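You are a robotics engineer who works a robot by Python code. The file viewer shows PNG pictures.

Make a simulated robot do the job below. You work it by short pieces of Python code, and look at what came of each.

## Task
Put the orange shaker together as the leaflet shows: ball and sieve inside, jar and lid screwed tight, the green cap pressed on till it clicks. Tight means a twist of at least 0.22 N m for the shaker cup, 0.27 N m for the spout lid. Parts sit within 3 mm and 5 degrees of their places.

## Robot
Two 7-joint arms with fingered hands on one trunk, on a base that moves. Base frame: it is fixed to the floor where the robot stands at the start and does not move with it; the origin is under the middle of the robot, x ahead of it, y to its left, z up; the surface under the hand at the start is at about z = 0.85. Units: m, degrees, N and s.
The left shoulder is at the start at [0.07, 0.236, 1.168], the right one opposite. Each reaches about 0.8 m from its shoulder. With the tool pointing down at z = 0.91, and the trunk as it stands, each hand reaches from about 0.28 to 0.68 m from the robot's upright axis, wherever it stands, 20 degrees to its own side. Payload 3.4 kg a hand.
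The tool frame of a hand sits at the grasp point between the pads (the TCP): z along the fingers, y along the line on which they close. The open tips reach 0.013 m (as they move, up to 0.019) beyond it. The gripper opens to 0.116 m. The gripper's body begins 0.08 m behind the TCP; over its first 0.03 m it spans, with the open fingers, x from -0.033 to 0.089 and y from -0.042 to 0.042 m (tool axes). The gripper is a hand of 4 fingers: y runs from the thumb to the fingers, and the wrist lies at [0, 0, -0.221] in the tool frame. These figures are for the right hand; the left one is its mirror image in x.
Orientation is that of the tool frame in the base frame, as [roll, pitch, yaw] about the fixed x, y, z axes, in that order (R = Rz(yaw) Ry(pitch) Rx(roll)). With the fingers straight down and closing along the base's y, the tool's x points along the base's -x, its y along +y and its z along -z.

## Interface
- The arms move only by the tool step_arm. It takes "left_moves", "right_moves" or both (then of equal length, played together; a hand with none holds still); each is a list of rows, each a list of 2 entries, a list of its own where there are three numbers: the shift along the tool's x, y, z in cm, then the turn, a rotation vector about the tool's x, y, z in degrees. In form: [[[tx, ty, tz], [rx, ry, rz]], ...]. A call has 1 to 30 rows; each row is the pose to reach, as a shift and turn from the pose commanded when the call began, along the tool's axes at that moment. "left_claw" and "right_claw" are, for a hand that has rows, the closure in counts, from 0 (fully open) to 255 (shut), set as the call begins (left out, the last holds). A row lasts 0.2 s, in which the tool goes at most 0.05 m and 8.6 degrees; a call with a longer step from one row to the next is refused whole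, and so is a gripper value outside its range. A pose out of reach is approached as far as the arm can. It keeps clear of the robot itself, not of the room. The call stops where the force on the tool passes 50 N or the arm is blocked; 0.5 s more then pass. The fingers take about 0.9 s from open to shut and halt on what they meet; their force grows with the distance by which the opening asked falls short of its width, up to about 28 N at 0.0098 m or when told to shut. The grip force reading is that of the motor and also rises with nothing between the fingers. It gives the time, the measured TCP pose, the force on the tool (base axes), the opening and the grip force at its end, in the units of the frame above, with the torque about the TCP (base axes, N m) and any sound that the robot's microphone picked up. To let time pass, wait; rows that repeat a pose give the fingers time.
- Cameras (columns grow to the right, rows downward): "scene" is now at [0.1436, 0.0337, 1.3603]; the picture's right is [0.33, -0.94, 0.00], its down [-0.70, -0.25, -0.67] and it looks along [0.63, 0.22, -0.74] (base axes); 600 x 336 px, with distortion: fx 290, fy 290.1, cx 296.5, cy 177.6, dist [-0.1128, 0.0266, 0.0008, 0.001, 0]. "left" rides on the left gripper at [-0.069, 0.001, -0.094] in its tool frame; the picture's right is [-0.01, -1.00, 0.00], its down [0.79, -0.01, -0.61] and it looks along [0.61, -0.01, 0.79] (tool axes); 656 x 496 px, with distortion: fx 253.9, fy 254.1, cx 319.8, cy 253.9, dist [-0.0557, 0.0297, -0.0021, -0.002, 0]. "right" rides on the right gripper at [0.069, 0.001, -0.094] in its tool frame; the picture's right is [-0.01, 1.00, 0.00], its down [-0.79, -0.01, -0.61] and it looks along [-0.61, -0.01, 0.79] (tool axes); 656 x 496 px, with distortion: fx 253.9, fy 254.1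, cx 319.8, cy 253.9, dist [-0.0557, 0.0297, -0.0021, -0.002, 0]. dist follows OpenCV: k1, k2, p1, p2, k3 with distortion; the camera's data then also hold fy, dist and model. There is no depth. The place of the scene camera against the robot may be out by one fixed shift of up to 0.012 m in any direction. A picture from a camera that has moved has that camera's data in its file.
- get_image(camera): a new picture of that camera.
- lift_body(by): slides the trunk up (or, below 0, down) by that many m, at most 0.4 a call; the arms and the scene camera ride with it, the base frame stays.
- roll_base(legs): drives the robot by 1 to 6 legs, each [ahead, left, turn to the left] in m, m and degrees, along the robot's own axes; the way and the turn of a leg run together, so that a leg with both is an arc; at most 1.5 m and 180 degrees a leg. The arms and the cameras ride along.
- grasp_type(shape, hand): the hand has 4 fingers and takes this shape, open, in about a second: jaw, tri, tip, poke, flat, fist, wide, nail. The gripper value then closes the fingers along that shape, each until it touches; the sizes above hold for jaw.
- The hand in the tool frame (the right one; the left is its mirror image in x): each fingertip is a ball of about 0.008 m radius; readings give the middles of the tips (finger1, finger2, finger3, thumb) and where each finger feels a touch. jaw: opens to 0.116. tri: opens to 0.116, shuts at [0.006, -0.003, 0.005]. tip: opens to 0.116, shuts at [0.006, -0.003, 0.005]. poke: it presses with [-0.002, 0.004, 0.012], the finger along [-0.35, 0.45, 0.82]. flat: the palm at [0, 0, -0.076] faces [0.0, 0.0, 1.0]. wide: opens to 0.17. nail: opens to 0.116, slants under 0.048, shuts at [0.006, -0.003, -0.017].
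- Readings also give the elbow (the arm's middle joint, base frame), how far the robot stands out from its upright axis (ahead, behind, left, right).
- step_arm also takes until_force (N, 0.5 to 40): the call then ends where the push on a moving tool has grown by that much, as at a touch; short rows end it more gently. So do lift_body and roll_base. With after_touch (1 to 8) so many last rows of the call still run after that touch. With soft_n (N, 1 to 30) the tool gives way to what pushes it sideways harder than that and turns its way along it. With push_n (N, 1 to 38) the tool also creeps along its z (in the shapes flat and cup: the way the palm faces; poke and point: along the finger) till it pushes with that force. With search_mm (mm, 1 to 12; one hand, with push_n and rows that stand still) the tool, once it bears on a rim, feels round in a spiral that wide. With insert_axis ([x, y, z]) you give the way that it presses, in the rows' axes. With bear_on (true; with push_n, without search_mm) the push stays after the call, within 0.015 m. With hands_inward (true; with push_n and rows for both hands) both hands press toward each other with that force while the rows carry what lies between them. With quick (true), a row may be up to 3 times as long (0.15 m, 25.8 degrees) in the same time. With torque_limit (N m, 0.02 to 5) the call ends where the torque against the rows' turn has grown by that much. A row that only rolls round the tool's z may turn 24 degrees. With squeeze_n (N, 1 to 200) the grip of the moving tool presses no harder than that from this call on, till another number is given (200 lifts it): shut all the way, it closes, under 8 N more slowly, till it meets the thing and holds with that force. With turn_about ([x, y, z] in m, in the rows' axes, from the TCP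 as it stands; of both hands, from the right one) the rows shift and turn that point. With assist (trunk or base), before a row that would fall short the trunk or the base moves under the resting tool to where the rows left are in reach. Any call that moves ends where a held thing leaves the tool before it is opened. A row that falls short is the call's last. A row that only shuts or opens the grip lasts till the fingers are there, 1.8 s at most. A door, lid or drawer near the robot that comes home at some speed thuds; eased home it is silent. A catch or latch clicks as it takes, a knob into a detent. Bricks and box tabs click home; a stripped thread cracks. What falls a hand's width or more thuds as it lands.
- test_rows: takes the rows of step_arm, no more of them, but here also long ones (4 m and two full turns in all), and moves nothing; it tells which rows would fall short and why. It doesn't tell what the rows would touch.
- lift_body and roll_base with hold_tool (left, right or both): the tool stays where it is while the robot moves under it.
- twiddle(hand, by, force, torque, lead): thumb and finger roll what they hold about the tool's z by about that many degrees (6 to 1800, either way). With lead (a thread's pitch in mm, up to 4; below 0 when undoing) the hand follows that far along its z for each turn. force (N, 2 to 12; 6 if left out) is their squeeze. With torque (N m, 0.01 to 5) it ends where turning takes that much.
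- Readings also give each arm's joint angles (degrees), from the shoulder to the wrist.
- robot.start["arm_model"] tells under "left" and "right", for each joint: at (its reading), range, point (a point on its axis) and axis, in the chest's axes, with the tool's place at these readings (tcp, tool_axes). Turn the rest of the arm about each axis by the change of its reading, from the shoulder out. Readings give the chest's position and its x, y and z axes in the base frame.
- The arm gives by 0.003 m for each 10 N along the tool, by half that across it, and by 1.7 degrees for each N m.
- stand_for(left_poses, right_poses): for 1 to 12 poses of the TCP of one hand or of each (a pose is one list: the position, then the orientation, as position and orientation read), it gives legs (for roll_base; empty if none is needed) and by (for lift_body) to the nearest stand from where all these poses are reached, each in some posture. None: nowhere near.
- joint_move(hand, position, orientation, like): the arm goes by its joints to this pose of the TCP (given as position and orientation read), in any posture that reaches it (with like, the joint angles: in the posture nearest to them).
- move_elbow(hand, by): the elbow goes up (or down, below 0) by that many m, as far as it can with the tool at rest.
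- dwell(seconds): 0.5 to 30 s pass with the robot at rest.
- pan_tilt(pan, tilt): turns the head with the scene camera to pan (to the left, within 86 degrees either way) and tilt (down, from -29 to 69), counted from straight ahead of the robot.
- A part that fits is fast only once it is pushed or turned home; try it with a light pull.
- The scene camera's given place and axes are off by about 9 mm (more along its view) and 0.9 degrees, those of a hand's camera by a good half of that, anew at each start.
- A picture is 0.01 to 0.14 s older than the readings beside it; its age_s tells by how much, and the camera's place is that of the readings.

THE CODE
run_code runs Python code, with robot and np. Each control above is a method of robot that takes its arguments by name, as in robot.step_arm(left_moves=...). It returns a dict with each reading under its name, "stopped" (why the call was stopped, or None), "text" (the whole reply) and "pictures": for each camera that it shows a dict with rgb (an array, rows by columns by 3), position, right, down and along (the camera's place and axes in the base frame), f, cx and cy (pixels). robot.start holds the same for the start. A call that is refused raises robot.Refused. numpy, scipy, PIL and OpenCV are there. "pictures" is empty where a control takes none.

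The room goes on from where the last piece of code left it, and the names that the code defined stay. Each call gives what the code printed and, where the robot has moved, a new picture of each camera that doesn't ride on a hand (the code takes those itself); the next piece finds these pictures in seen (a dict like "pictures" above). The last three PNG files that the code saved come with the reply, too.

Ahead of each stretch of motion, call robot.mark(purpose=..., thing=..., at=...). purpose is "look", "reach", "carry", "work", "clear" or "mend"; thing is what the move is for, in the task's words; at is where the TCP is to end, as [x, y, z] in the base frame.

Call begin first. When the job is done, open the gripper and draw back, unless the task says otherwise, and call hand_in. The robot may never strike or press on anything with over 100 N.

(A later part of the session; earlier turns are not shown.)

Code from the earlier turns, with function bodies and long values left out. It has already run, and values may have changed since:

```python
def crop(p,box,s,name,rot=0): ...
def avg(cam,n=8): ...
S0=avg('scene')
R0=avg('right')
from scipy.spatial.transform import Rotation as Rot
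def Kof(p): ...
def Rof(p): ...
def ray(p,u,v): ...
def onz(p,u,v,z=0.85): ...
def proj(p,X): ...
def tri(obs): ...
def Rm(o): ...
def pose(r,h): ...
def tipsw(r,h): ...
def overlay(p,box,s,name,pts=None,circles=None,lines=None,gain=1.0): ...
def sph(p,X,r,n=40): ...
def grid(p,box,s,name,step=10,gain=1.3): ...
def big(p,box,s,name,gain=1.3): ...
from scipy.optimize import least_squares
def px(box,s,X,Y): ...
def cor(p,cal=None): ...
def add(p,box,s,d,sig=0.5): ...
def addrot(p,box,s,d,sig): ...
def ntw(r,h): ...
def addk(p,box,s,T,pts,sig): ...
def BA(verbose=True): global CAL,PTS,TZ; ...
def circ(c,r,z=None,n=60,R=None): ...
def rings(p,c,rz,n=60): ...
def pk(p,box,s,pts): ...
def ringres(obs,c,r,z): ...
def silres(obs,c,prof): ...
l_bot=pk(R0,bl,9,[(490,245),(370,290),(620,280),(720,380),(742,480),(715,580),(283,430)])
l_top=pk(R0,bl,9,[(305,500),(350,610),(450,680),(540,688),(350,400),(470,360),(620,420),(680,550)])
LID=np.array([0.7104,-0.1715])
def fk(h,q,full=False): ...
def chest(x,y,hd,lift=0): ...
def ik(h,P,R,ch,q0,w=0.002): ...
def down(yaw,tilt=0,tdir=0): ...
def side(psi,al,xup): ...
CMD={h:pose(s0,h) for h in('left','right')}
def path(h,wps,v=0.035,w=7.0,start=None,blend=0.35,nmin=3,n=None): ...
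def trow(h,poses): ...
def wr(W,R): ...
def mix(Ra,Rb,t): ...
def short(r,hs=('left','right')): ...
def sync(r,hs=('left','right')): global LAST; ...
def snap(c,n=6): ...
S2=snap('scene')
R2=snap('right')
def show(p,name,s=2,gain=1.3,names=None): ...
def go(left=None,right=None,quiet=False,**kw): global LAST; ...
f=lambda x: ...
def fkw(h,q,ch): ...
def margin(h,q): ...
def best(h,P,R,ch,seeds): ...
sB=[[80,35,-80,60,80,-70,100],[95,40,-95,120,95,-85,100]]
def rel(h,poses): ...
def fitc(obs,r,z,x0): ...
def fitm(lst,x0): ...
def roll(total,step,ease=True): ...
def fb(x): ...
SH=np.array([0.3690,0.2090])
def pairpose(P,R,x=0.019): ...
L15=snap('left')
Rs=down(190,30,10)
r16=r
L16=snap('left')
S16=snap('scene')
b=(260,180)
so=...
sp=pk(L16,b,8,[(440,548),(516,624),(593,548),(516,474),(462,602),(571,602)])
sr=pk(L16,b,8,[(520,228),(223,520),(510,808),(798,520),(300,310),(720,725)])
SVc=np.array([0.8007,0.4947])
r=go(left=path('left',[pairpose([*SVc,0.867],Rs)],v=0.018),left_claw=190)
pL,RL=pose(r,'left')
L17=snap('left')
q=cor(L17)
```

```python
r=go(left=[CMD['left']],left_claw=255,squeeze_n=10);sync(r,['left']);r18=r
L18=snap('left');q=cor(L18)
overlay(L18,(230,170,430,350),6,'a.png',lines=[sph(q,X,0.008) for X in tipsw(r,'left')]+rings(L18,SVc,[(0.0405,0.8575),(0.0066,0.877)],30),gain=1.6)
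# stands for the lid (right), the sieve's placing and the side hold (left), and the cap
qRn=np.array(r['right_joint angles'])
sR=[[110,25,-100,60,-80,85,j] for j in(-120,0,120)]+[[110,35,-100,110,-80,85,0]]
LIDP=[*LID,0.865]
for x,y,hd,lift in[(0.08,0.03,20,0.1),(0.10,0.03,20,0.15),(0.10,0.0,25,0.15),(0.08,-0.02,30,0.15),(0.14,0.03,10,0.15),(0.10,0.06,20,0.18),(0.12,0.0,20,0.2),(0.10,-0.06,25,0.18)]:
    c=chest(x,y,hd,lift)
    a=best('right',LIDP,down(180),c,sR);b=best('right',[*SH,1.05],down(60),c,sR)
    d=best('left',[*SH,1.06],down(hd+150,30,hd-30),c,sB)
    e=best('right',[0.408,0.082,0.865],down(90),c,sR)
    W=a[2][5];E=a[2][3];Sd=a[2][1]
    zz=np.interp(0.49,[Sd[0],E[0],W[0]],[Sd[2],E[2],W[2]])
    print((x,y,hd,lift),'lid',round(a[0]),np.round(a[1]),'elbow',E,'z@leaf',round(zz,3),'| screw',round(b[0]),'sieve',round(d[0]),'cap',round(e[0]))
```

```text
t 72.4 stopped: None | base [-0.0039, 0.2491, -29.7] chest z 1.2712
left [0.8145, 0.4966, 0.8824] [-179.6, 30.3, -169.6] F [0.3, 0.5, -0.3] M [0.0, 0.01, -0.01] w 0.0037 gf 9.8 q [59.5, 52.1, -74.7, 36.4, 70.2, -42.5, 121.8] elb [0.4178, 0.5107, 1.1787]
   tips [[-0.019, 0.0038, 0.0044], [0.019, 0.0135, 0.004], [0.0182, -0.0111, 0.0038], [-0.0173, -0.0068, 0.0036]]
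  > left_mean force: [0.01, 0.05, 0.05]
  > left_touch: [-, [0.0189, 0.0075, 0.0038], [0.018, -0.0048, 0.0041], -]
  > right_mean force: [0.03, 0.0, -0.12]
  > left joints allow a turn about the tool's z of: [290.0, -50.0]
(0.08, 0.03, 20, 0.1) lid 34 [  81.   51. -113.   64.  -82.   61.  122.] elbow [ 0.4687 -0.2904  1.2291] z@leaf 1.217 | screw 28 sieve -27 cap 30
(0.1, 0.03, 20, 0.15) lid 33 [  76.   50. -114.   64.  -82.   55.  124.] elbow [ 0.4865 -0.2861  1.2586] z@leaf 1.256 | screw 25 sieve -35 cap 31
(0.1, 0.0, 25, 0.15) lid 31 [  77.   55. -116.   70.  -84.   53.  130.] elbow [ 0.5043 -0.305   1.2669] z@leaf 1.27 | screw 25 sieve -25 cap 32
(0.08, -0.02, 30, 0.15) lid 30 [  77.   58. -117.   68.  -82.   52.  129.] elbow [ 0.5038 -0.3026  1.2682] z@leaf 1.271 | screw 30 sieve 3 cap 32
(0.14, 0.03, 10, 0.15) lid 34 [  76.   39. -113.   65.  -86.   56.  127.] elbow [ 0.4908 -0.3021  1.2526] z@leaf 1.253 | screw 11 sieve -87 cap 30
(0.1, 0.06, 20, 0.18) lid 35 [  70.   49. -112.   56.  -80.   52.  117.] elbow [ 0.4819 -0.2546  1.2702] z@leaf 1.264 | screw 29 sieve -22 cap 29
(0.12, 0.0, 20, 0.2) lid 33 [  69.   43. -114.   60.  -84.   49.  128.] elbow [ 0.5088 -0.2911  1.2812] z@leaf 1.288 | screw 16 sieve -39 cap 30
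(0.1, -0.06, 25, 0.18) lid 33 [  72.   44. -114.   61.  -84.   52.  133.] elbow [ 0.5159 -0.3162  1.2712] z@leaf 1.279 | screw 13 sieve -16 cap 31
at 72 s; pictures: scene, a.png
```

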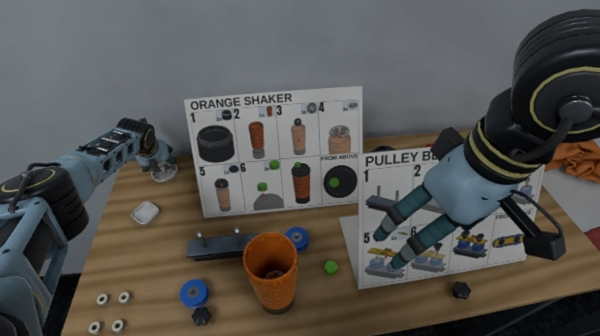

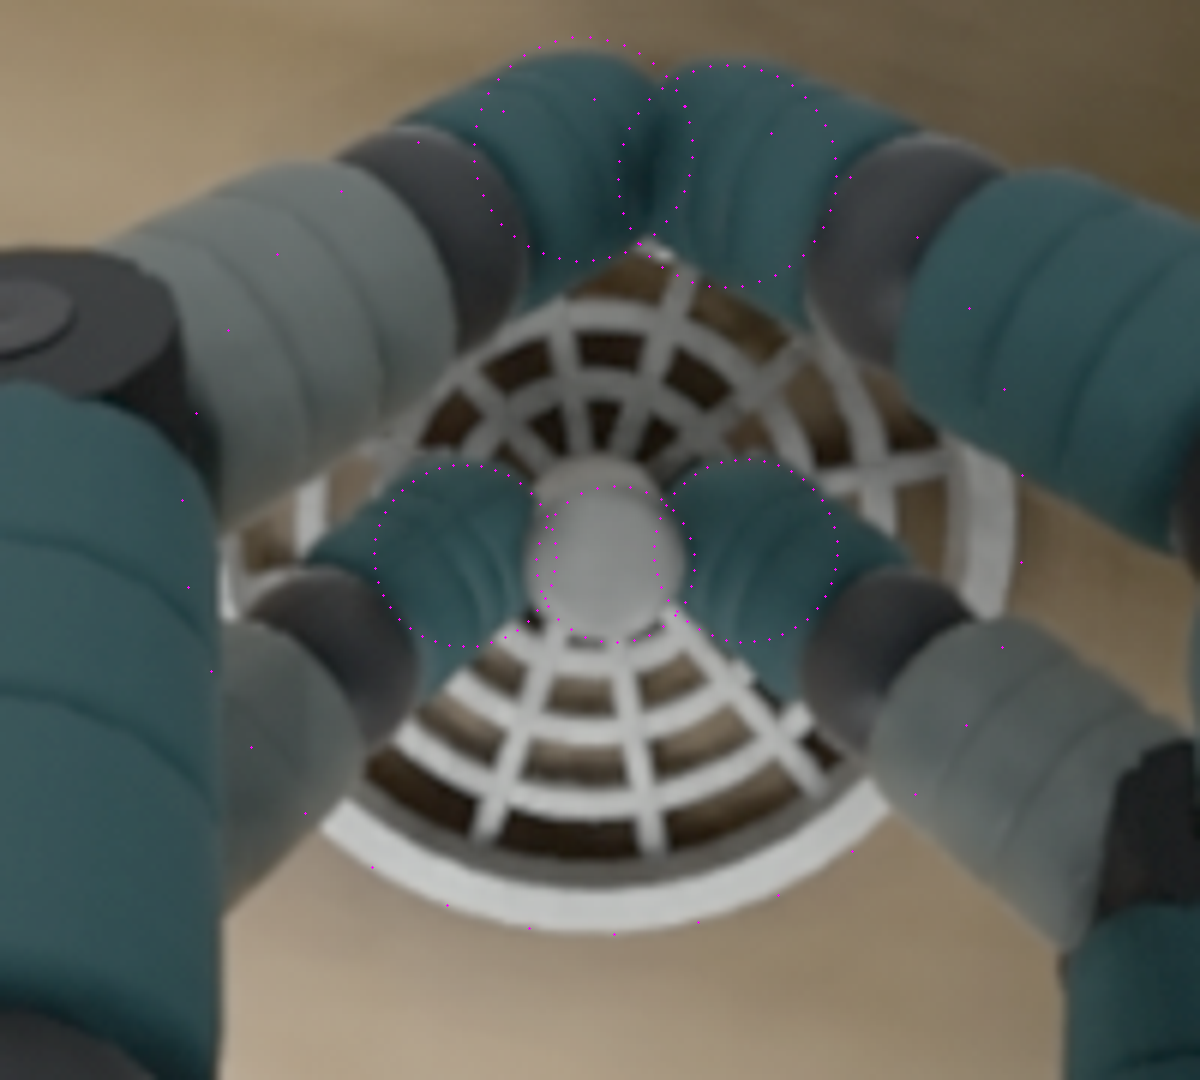

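```python
def zleaf(pts):
    Sd,E,W=pts[1],pts[3],pts[5];P=np.r_[np.linspace(Sd,E,20),np.linspace(E,W,20)]
    xl=0.4993+(P[:,1]-0.028)*0.05
    return np.min(np.hypot(P[:,0]-xl,P[:,2]-1.111))
sL=[[70,50,-70,130,85,-100,j] for j in(-100,100)]
for x,y,hd,lift in[(0.04,0.0,25,0.1),(0.04,-0.03,30,0.1),(0.06,-0.03,30,0.1),(0.05,0.03,25,0.1),(0.05,0.0,32,0.1),(0.05,0.04,35,0.1),(0.06,-0.03,30,0.14),(0.06,0.0,32,0.14)]:
    c=chest(x,y,hd,lift)
    a=best('right',LIDP,down(180),c,sR);b=best('right',[*SH,1.05],down(60),c,sR)
    ds=[best('left',pairpose([*SH,1.05],down(td+180,30,td))[0],down(td+180,30,td),c,sL) for td in(20,-10,-40,-70)]
    print((x,y,hd,lift),'lid',round(a[0]),np.round(a[1]),'clear',round(zleaf(a[2]),3),'| screw',round(b[0]),'sieve',[(round(d[0]),round(d[1][3]),round(d[1][6])) for d in ds])
```

```text
(0.04, 0.0, 25, 0.1) lid 37 [  79.   49. -110.   54.  -78.   63.  118.] clear 0.083 | screw 31 sieve [(11, 133, -170), (8, 136, 140), (14, 130, 102), (24, 120, 64)]
(0.04, -0.03, 30, 0.1) lid 34 [  81.   55. -113.   61.  -79.   61.  124.] clear 0.095 | screw 32 sieve [(14, 130, -170), (13, 131, 132), (20, 124, 94), (31, 113, 56)]
(0.06, -0.03, 30, 0.1) lid 32 [  83.   59. -115.   69.  -82.   60.  129.] clear 0.105 | screw 31 sieve [(10, 134, 166), (9, 135, 134), (15, 129, 95), (26, 118, 57)]
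(0.05, 0.03, 25, 0.1) lid 35 [  80.   54. -112.   59.  -79.   61.  117.] clear 0.088 | screw 35 sieve [(11, 133, -163), (7, 137, 145), (11, 133, 109), (21, 123, 69)]
(0.05, 0.0, 32, 0.1) lid 31 [  83.   64. -116.   68.  -80.   59.  123.] clear 0.102 | screw 38 sieve [(15, 129, -170), (13, 131, 136), (18, 126, 99), (29, 115, 61)]
(0.05, 0.04, 35, 0.1) lid 29 [  84.   74. -118.   70.  -79.   58.  118.] clear 0.102 | screw 27 sieve [(20, 124, -170), (16, 128, 140), (21, 123, 104), (31, 113, 66)]
(0.06, -0.03, 30, 0.14) lid 33 [  76.   55. -114.   62.  -80.   55.  126.] clear 0.117 | screw 30 sieve [(11, 133, -170), (10, 134, 133), (16, 128, 94), (27, 117, 55)]
(0.06, 0.0, 32, 0.14) lid 31 [  77.   62. -116.   65.  -79.   54.  123.] clear 0.12 | screw 38 sieve [(14, 130, -170), (12, 132, 136), (17, 127, 98), (28, 116, 58)]
at 72 s; pictures: none, as the robot has not moved
```

```python
sync(r18)
def Rz(a): return Rot.from_euler('z',a,degrees=True).as_matrix()
def viastand(pose_,cur,new):
    # pose now, so that it becomes pose_ once the base is at new
    P,R=pose_;Q=Rz(cur[2]-new[2]);return (np.array([cur[0],cur[1],0])+Q@(np.array(P)-[new[0],new[1],0]),Q@R)
B2=r18['robot x, y, heading'];B3=[0.055,0.0,30]
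Rp=down(155,30,-25)
tl_=viastand(pairpose([0.369,0.215,1.10],Rp),B2,B3);tr_=viastand(([0.69,-0.19,1.20],down(340)),B2,B3);print(tl_[0],tr_[0])
p0,Rc=CMD['left']
def lean(td): return down(td+180,30,td)
wl=[(p0+[-0.012,0,0.05],lean(10)),([0.66,0.49,1.02],lean(-10)),([0.50,0.36,1.10],lean(-45)),tl_]
pl=path('left',wl,v=0.036,blend=0.6);n=len(pl)
pr=path('right',[tr_],n=n-6)
print(n,trow('left',pl),trow('right',pr))
print(robot.test_rows(left_moves=rel('left',pl),right_moves=rel('right',pr+[pr[-1]]*6))['text'])
print(trow('left',pl[::3]+[pl[-1],viastand(pairpose([0.369,0.209,1.04],Rp),B2,B3)]))
print(trow('right',pr[::3]+[pr[-1],viastand(([*LID,1.10],down(340)),B2,B3),viastand(([*LID,0.862],down(340)),B2,B3)]))
```

```text
[0.3414 0.0726 1.1138] [ 0.1524 -0.395   1.2   ]
24 left hand would fall short: row 16, 17, 18, 19 (row 16: joint 4 at its end (1 is at the shoulder); short by 0.013 m and 1.0 degrees; another posture of the arm reaches the last pose; with assist the robot looks for a place from which the rows are in reach) every row is in reach
left hand would fall short: row 16, 17, 18, 19 (row 16: joint 4 at its end (1 is at the shoulder); short by 0.013 m and 1.0 degrees; another posture of the arm reaches the last pose; with assist the robot looks for a place from which the rows are in reach)
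left fingertips at the last pose, as now bent (base frame): [[0.348, 0.052, 1.118], [0.355, 0.086, 1.099], [0.33, 0.084, 1.099], [0.337, 0.052, 1.118]]
right fingertips at the last pose, as now bent (base frame): [[0.1, -0.426, 1.193], [0.093, -0.388, 1.193], [0.207, -0.367, 1.193], [0.214, -0.405, 1.194]]
left hand would fall short: row 6, 7 (row 6: joint 4 at its end (1 is at the shoulder); short by 0.012 m and 1.0 degrees; another posture of the arm reaches the last pose; with assist the robot looks for a place from which the rows are in reach)
every row is in reach
at 72 s; pictures: scene
```

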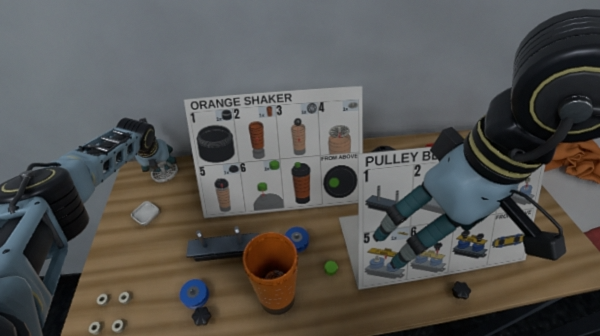

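```python
tl_=viastand(pairpose([0.368,0.222,1.095],Rp),B2,B3)
wl=[(p0+[-0.012,0,0.05],lean(10)),([0.67,0.47,1.02],lean(-12)),([0.51,0.26,1.11],lean(-52)),tl_]
pl=path('left',wl,v=0.036,blend=0.6);n=len(pl)
pr=path('right',[tr_],n=n-6)
t=robot.test_rows(left_moves=rel('left',pl),right_moves=rel('right',pr+[pr[-1]]*6))['text'];print(n,t)
assert t.startswith('every row')
robot.mark(purpose='carry',thing='sieve',at=[*map(float,pairpose([0.369,0.209,1.047],Rp)[0])])
r=go(left=pl,right=pr,right_claw=0);sync(r);r19=r
L19=snap('left');big(L19,(0,0,656,496),2,'a.png')
```

```text
23 every row is in reach
left fingertips at the last pose, as now bent (base frame): [[0.353, 0.057, 1.113], [0.36, 0.091, 1.094], [0.335, 0.088, 1.094], [0.342, 0.057, 1.113]]
right fingertips at the last pose, as now bent (base frame): [[0.1, -0.426, 1.193], [0.093, -0.388, 1.193], [0.207, -0.367, 1.193], [0.214, -0.405, 1.194]]
t 78.5 stopped: None | base [-0.0039, 0.2491, -29.7] chest z 1.27
left [0.3453, 0.0768, 1.1067] [-179.9, 29.6, 95.5] F [-0.4, -0.4, -1.1] M [0.01, 0.0, 0.01] w 0.0037 gf 9.4 q [77.5, 44.3, -71.5, 132.9, 74.4, -77.7, 122.1] elb [0.4412, 0.4651, 1.233]
   tips [[-0.019, 0.0038, 0.0044], [0.019, 0.0135, 0.004], [0.0182, -0.0111, 0.0038], [-0.0173, -0.0068, 0.0036]]
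right [0.1522, -0.3973, 1.1971] [180.0, 0.1, -79.7] F [0.0, 0.4, -0.7] M [-0.04, 0.0, 0.02] w 0.116 gf 0.0 q [116.8, 72.8, -96.6, 79.5, -85.6, 110.0, -33.1] elb [-0.101, -0.2572, 1.3151]
   tips [[0.0192, 0.0656, 0.0043], [-0.0192, 0.0661, 0.0053], [-0.0185, -0.0666, 0.005], [0.0194, -0.0658, 0.0055]]
  > left_touch: [-, [0.0193, 0.0085, 0.0036], [0.0182, -0.005, 0.0038], -]
  > left joints allow a turn about the tool's z of: [290.0, -50.0]
  > right joints allow a turn about the tool's z of: [200.0, -140.0]
at 78 s; pictures: scene, a.png
```

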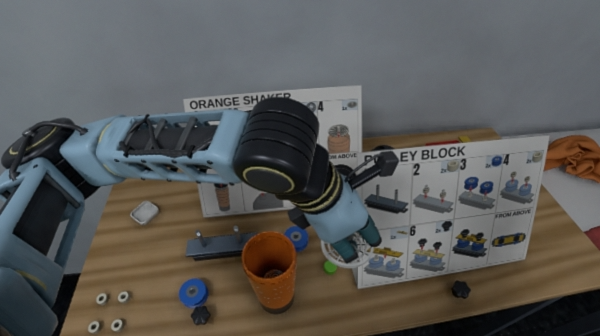

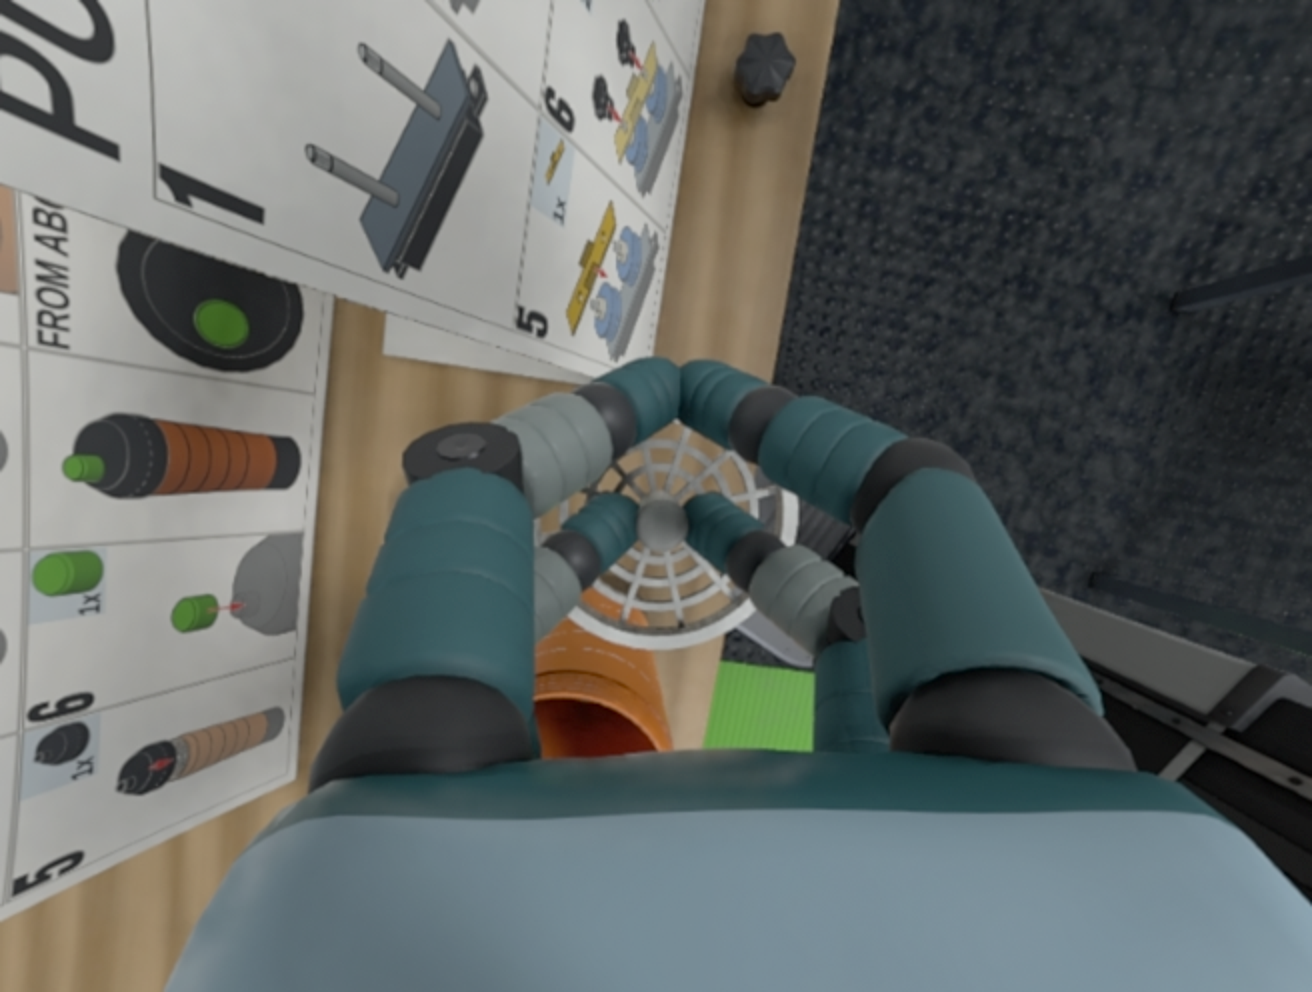

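```python
r=robot.roll_base(legs=[[0.061,-0.261,59.7]]);short(r);sync(r);r20=r
L20=snap('left');R20=snap('right');S20=snap('scene');show(L20,'a.png');show(R20,'b.png');show(S20,'c.png',2.5)
```

```text
t 81.6 stopped: None | base [0.0536, 0.002, 30.7] chest z 1.2686
left [0.377, 0.2219, 1.1068] [-179.7, 29.7, 156.1] F [0.1, 0.4, -0.4] M [0.03, -0.03, 0.03] w 0.0037 gf 10.2 q [77.5, 44.4, -71.5, 133.0, 74.4, -77.7, 122.1] elb [0.0853, 0.4943, 1.2341]
   tips [[-0.019, 0.0038, 0.0044], [0.019, 0.0135, 0.004], [0.0182, -0.0111, 0.0038], [-0.0173, -0.0068, 0.0036]]
right [0.694, -0.179, 1.1992] [-179.9, 0.1, -19.0] F [0.6, -0.5, -0.1] M [0.0, 0.02, 0.02] w 0.116 gf 0.1 q [116.8, 72.9, -96.6, 79.7, -85.5, 110.0, -32.9] elb [0.4498, -0.3298, 1.3175]
   tips [[0.0192, 0.0656, 0.0043], [-0.0192, 0.0661, 0.0053], [-0.0185, -0.0666, 0.005], [0.0194, -0.0658, 0.0055]]
  > left_touch: [-, [0.0192, 0.008, 0.0048], [0.0183, -0.0054, 0.0037], -]
at 82 s; pictures: scene, a.png, b.png, c.png
```

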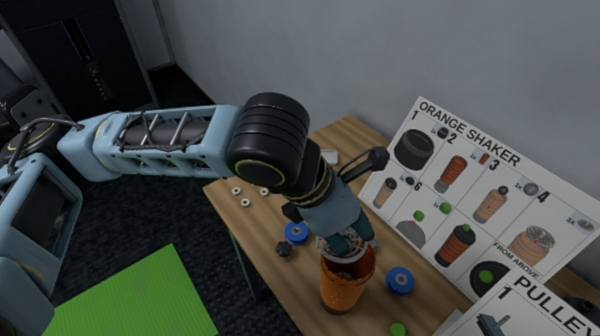

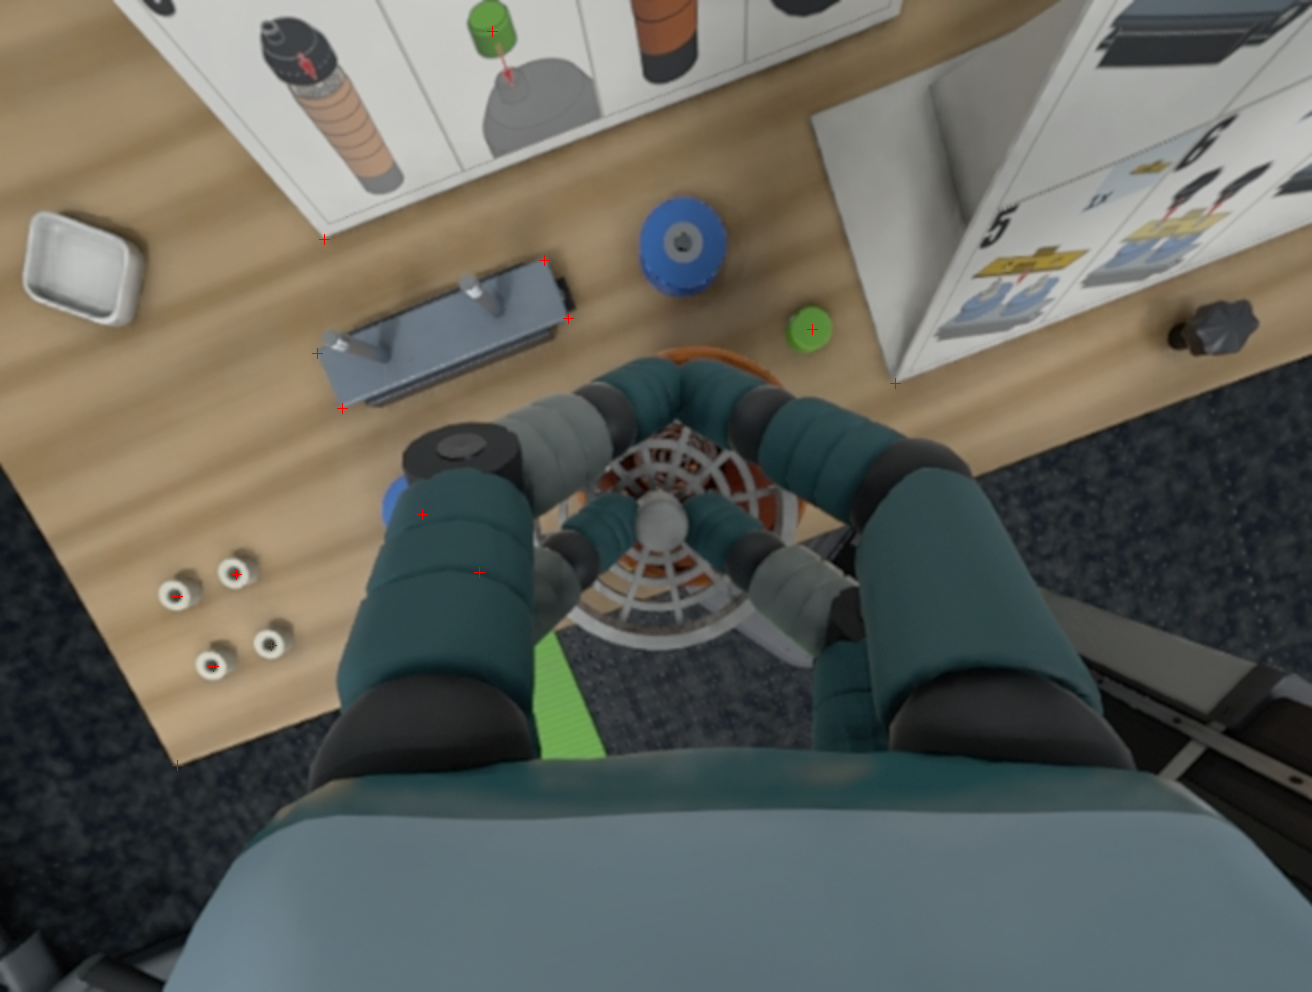

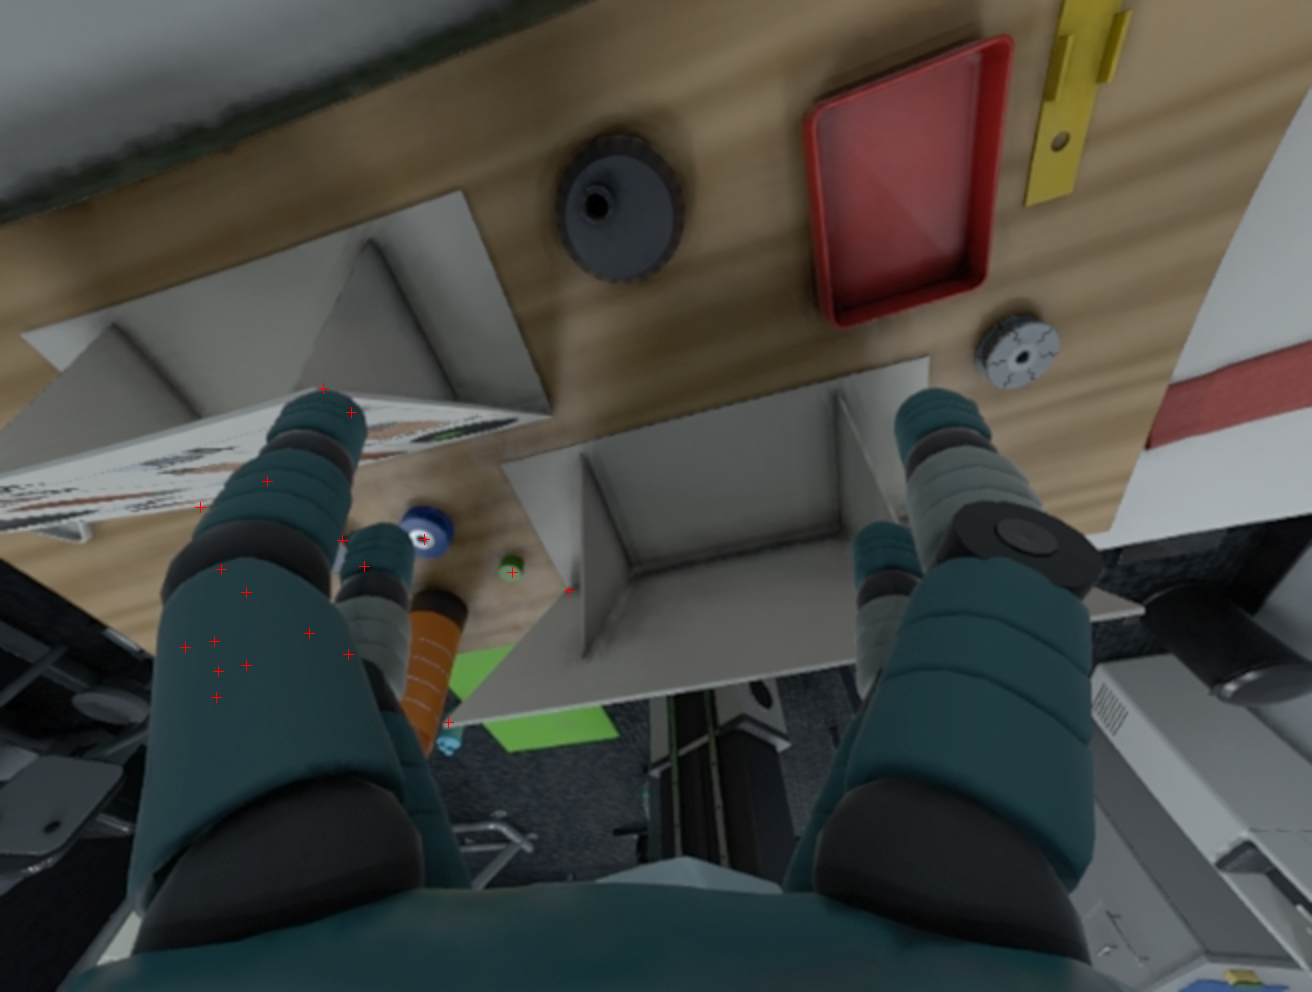

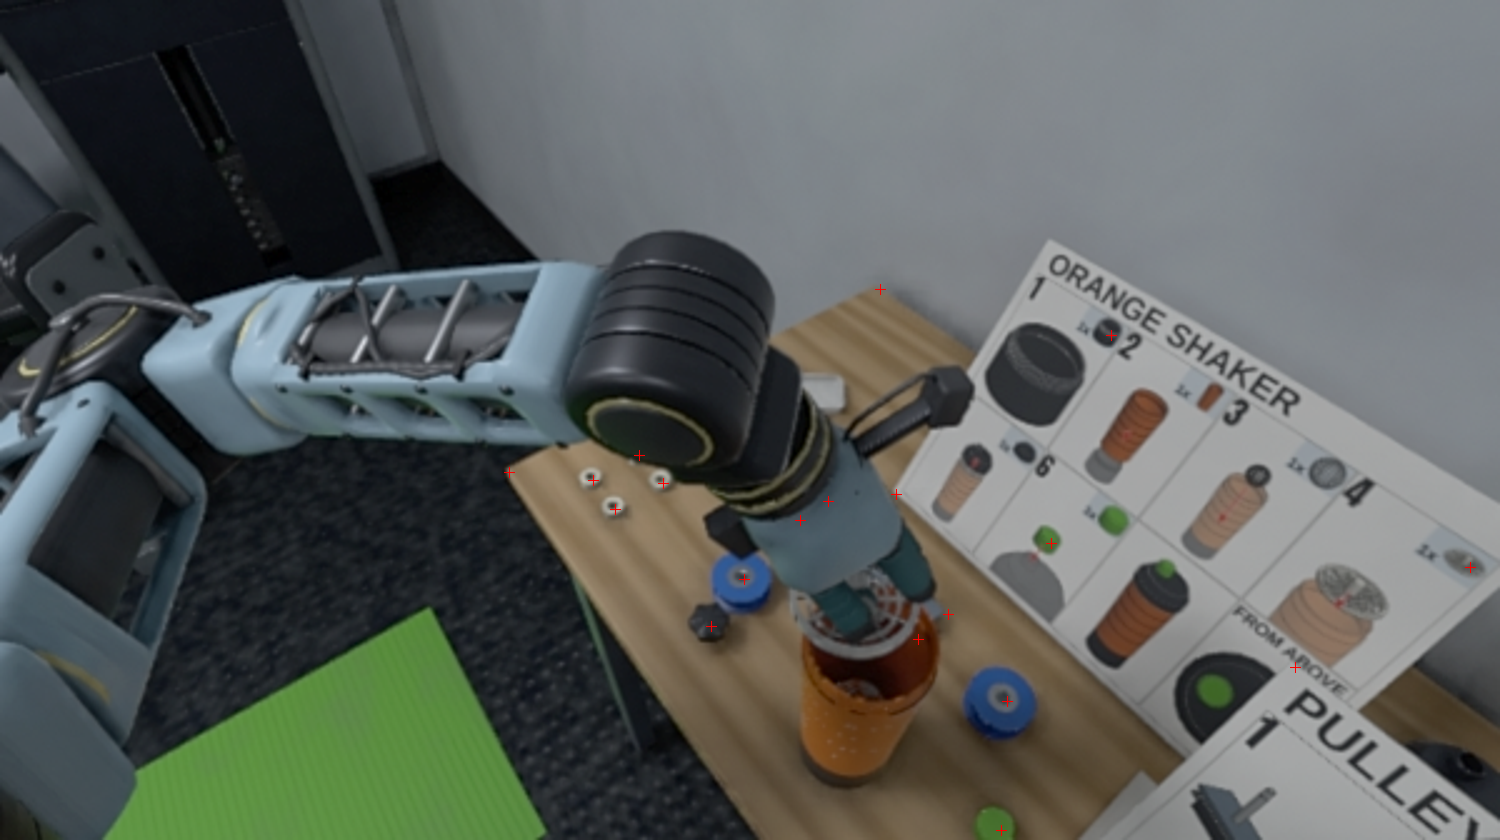

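```python
big(L20,(250,160,420,335),6.5,'a.png',gain=1.5);big(S20,(305,220,390,320),11,'b.png',gain=1.5);big(R20,(265,55,355,150),11,'c.png',gain=2.2)
```

```text
at 82 s; pictures: a.png, b.png, c.png
```

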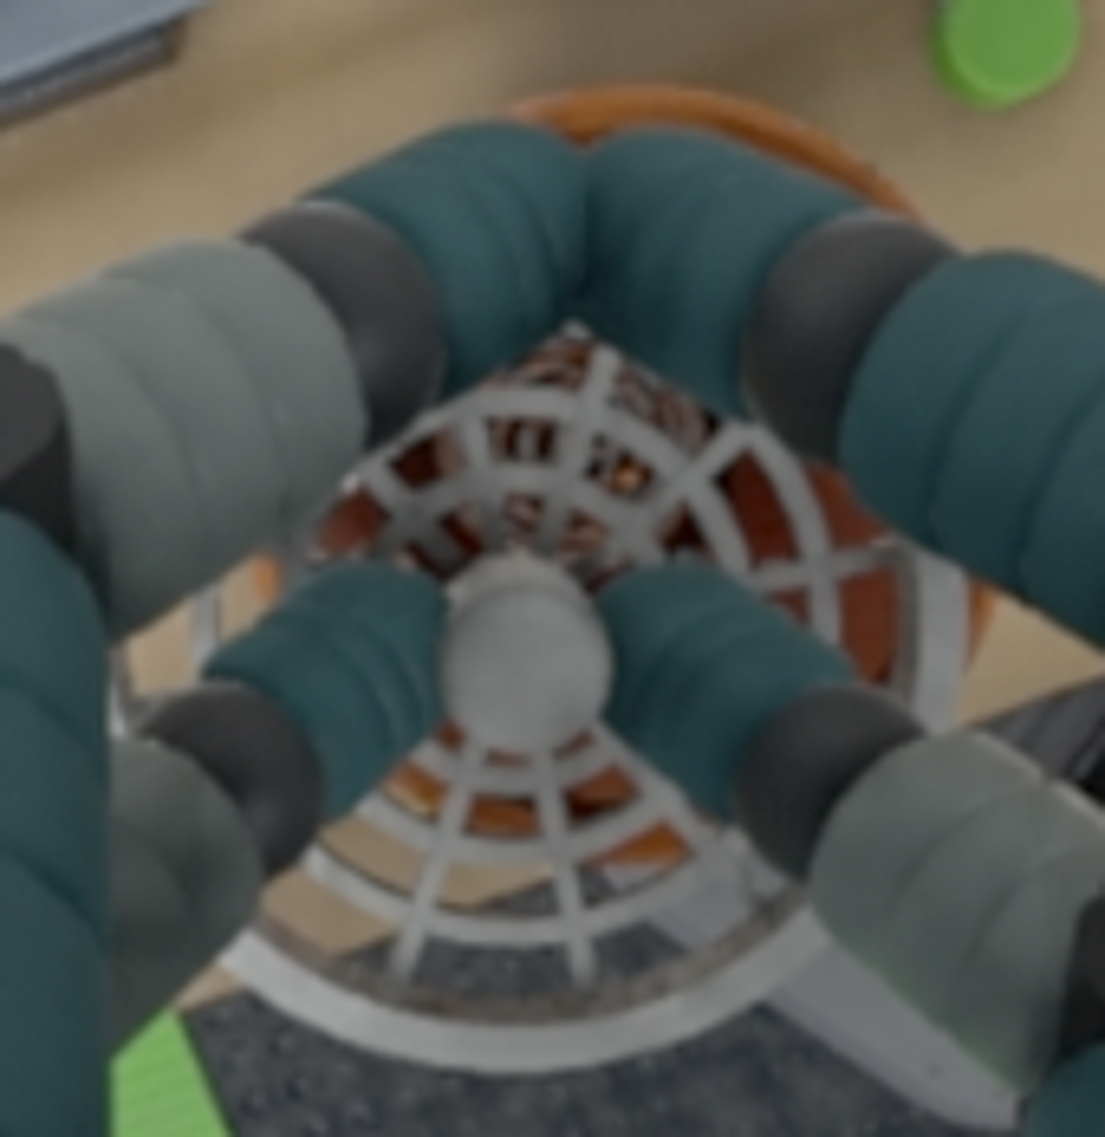

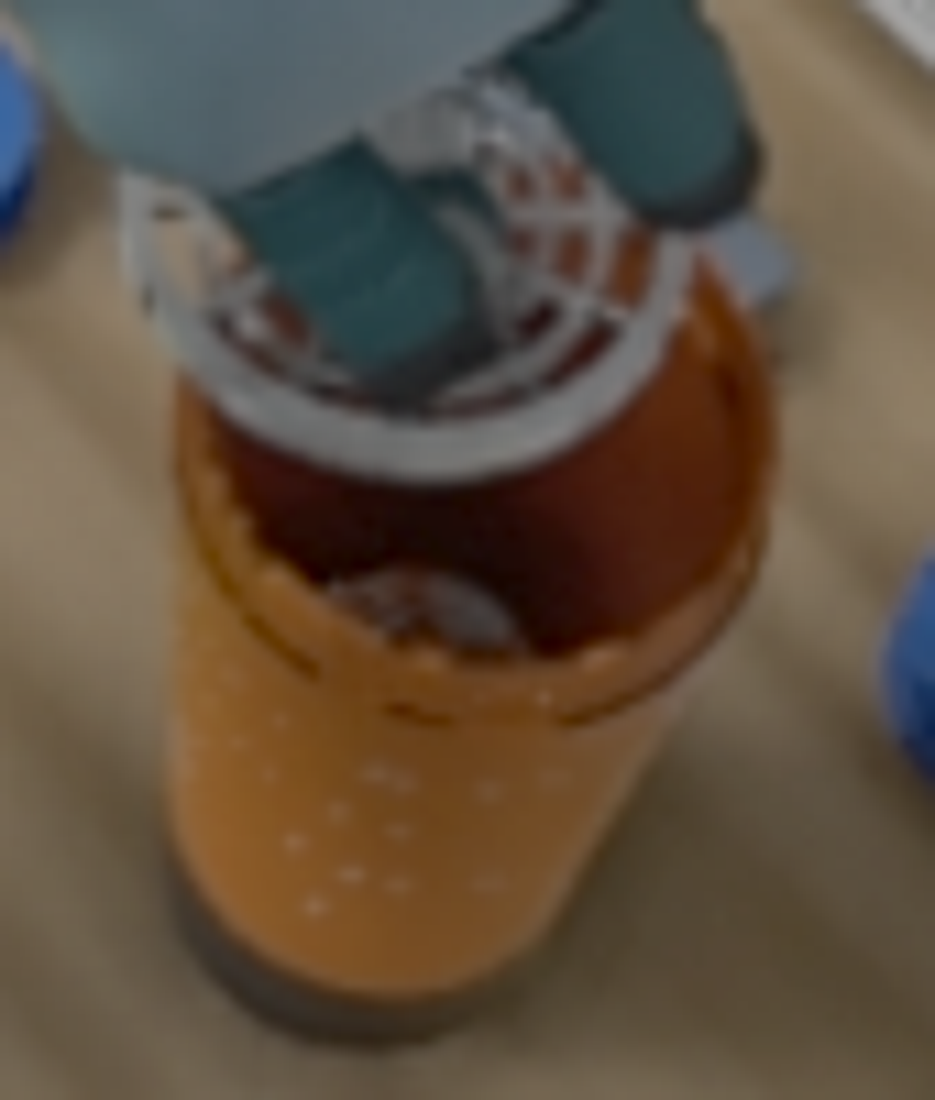

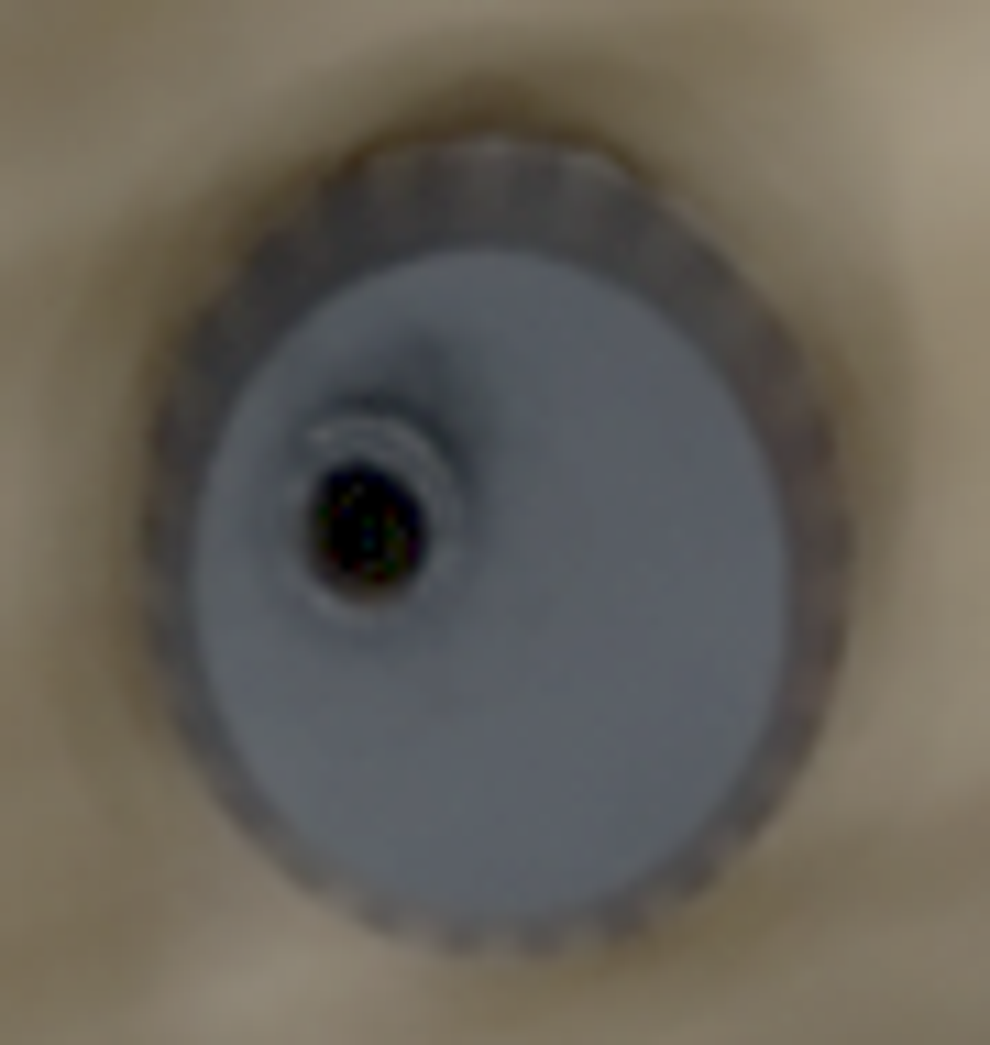

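```python
p18,R18_=pose(r18,'left');p20,R20_=pose(r20,'left')
dz=(p20+R20_@[0.019,0,0.005])[2]-(p18+R18_@[0.019,0,0.005])[2]
s18=fitc(pk(L18,(230,170),6,[(325,828),(450,905),(595,932),(740,910),(885,812),(1018,520),(1003,610)]),0.0402,0.8575,SVc);print('L18 sieve',s18)
b=(250,160)
s20=fitc(pk(L20,b,6.5,[(220,962),(350,1040),(510,1073),(670,1047),(825,945),(970,620),(955,720)]),0.0402,0.8575+dz,[0.365,0.225]);print('L20 sieve',s20,'z',0.8575+dz,'predicted',p20+R20_@R18_.T@(np.array([*s18[0],0.8575])-p18))
print('post',px((230,170),6,608,560),px(b,6.5,527,668))
c20=fitc(pk(L20,b,6.5,[(520,102),(640,84),(760,105),(860,160),(915,212),(997,600),(250,570)]),0.0429,1.044,SH);print('L20 cup',c20)
b=(150,80)
o15=pk(L15,b,3.5,[(640,711),(520,692),(400,600),(360,530),(750,690),(870,605),(920,510)]);i15=pk(L15,b,3.5,[(640,202),(520,225),(430,285),(760,228),(850,300)])
s=least_squares(lambda x:np.r_[ringres(o15,x[:2],0.0427,x[2]),ringres(i15,x[:2],0.0407,x[2])],[*SH,1.044],x_scale=0.001,diff_step=1e-4);print('L15 cup',s.x,np.round(s.fun,1))
b=(305,220)
print('S sieve',fitc(pk(S20,b,11,[(190,375),(290,455),(420,487),(550,462),(650,380)]),0.040,0.8505+dz,[0.365,0.225]))
print('S cup',fitc(pk(S20,b,11,[(250,530),(330,600),(450,655),(580,660),(690,605),(745,500)]),0.0407,1.044,SH))
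b=(265,55)
lb=pk(R20,b,11,[(495,130),(350,165),(230,270),(145,480),(630,165),(760,290),(845,480)])
lt=pk(R20,b,11,[(485,248),(350,288),(240,410),(193,590),(240,770),(370,885),(510,918),(660,870),(760,740),(790,570),(740,400),(630,290)])
lsh=pk(R20,b,11,[(500,955),(360,920),(250,840),(650,922),(780,800)])
f=lambda x:np.r_[ringres(lb+l_bot,x[:2],x[2],TZ+0.001),ringres(lt+l_top,x[:2],x[4],x[3]),ringres(lsh,x[:2],x[2],x[5])]
s=least_squares(f,[0.71,-0.17,0.047,0.885,0.037,0.868],x_scale=0.001,diff_step=1e-4);print('lid',s.x,np.round(s.fun,1));LIDX=s.x
print('spout',tri([(cor(R20),*px(b,11,367,532)),(cor(R0),*px((200,160),9,545,627)),(cor(R2),*px((0,0),2,409,409))]))
```

```text
L18 sieve (array([0.8006, 0.4951]), array([-0.4,  0. ,  0.2,  0.7, -0.6,  0.3, -0.3]))
L20 sieve (array([0.3645, 0.2284]), array([ 0. , -0.1,  0.2,  0.4, -0.5,  0.4, -0.2])) z 1.0820460846663393 predicted [0.3644 0.2286 1.082 ]
post (330.9166666666667, 262.9166666666667) (330.6538461538462, 262.3461538461538)
L20 cup (array([0.3699, 0.2107]), array([ 0.1,  0.2,  0.3,  0. , -0.2,  1.1,  0.9]))
L15 cup [0.3699 0.2089 1.0453] [ 0.5  0.5 -1.5 -1.3  1.   0.8  0.2  0.6  1.1  0.8 -0.1 -2.2]
S sieve (array([0.3641, 0.2335]), array([-0.3,  0.1,  0.2,  0. , -0.2]))
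S cup (array([0.3671, 0.2161]), array([ 0.2, -0.5, -0.2,  0.4,  0.5, -0.6]))
lid [ 0.7119 -0.1688  0.0487  0.8823  0.0384  0.8608] [ 0.7  0.7  0.4  0.7  0.3 -1.  -0.5  0.3 -0.4 -0.1 -0.8 -1.7 -1.   1.6 -0.1 -0.2 -0.2  0.5  1.1  0.3  0.1  0.3 -0.2 -0.3 -0.1 -0.2  0.3 -0.2 -0.2 -0.8  0.5
  0.3 -0.2 -1.1  0.   0.1  0.4 -0.  -0.7]
spout (array([ 0.7252, -0.1584,  0.8948]), array([0.0013, 0.0008, 0.001 ]))
at 82 s; pictures: none, as the robot has not moved
```

```python
LID=LIDX[:2].copy()
p0,Rc=CMD['left'];Rp=down(156,30,-24)
tgt=p0+[0.005,-0.018,-0.0255]
pr=path('right',[([*LID,1.12],down(341)),([*LID,0.96],down(341))],v=0.035)
pl=path('left',[(p0+[0.004,-0.015,-0.012],Rp),(tgt,Rp)],n=6)
print(len(pr),trow('right',pr),trow('left',pl))
r=go(left=pl,right=pr);sync(r);r21=r
L21=snap('left');S21=snap('scene');R21=snap('right')
big(L21,(250,160,420,335),6.5,'a.png',gain=1.5);big(S21,(305,220,390,320),11,'b.png',gain=1.5);big(R21,(220,60,420,260),5.5,'c.png',gain=2.2)
```

```text
9 every row is in reach every row is in reach
t 84.0 stopped: None | base [0.0535, 0.0021, 30.7] chest z 1.2709
left [0.3821, 0.2041, 1.0824] [180.0, 29.9, 156.0] F [-0.5, -0.6, 0.2] M [-0.01, -0.02, 0.01] w 0.0037 gf 9.7 q [74.7, 41.1, -75.4, 132.8, 67.3, -76.3, 125.2] elb [0.0971, 0.4891, 1.2207]
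   tips [[-0.019, 0.0038, 0.0044], [0.019, 0.0135, 0.004], [0.0182, -0.0111, 0.0038], [-0.0173, -0.0068, 0.0036]]
right [0.7114, -0.169, 0.9591] [-179.9, 0.2, -19.0] F [0.3, 0.6, 1.0] M [0.01, 0.01, -0.02] w 0.116 gf 0.0 q [89.7, 72.2, -105.8, 79.2, -86.9, 74.1, -33.5] elb [0.4597, -0.3263, 1.2665]
   tips [[0.0192, 0.0656, 0.0043], [-0.0192, 0.0661, 0.0053], [-0.0185, -0.0666, 0.005], [0.0194, -0.0658, 0.0055]]
  > left_touch: [-, [0.0189, 0.0081, 0.0046], [0.018, -0.0048, 0.0042], -]
  > left joints allow a turn about the tool's z of: [300.0, -50.0]
  > right joints allow a turn about the tool's z of: [200.0, -130.0]
at 84 s; pictures: scene, a.png, b.png, c.png
```

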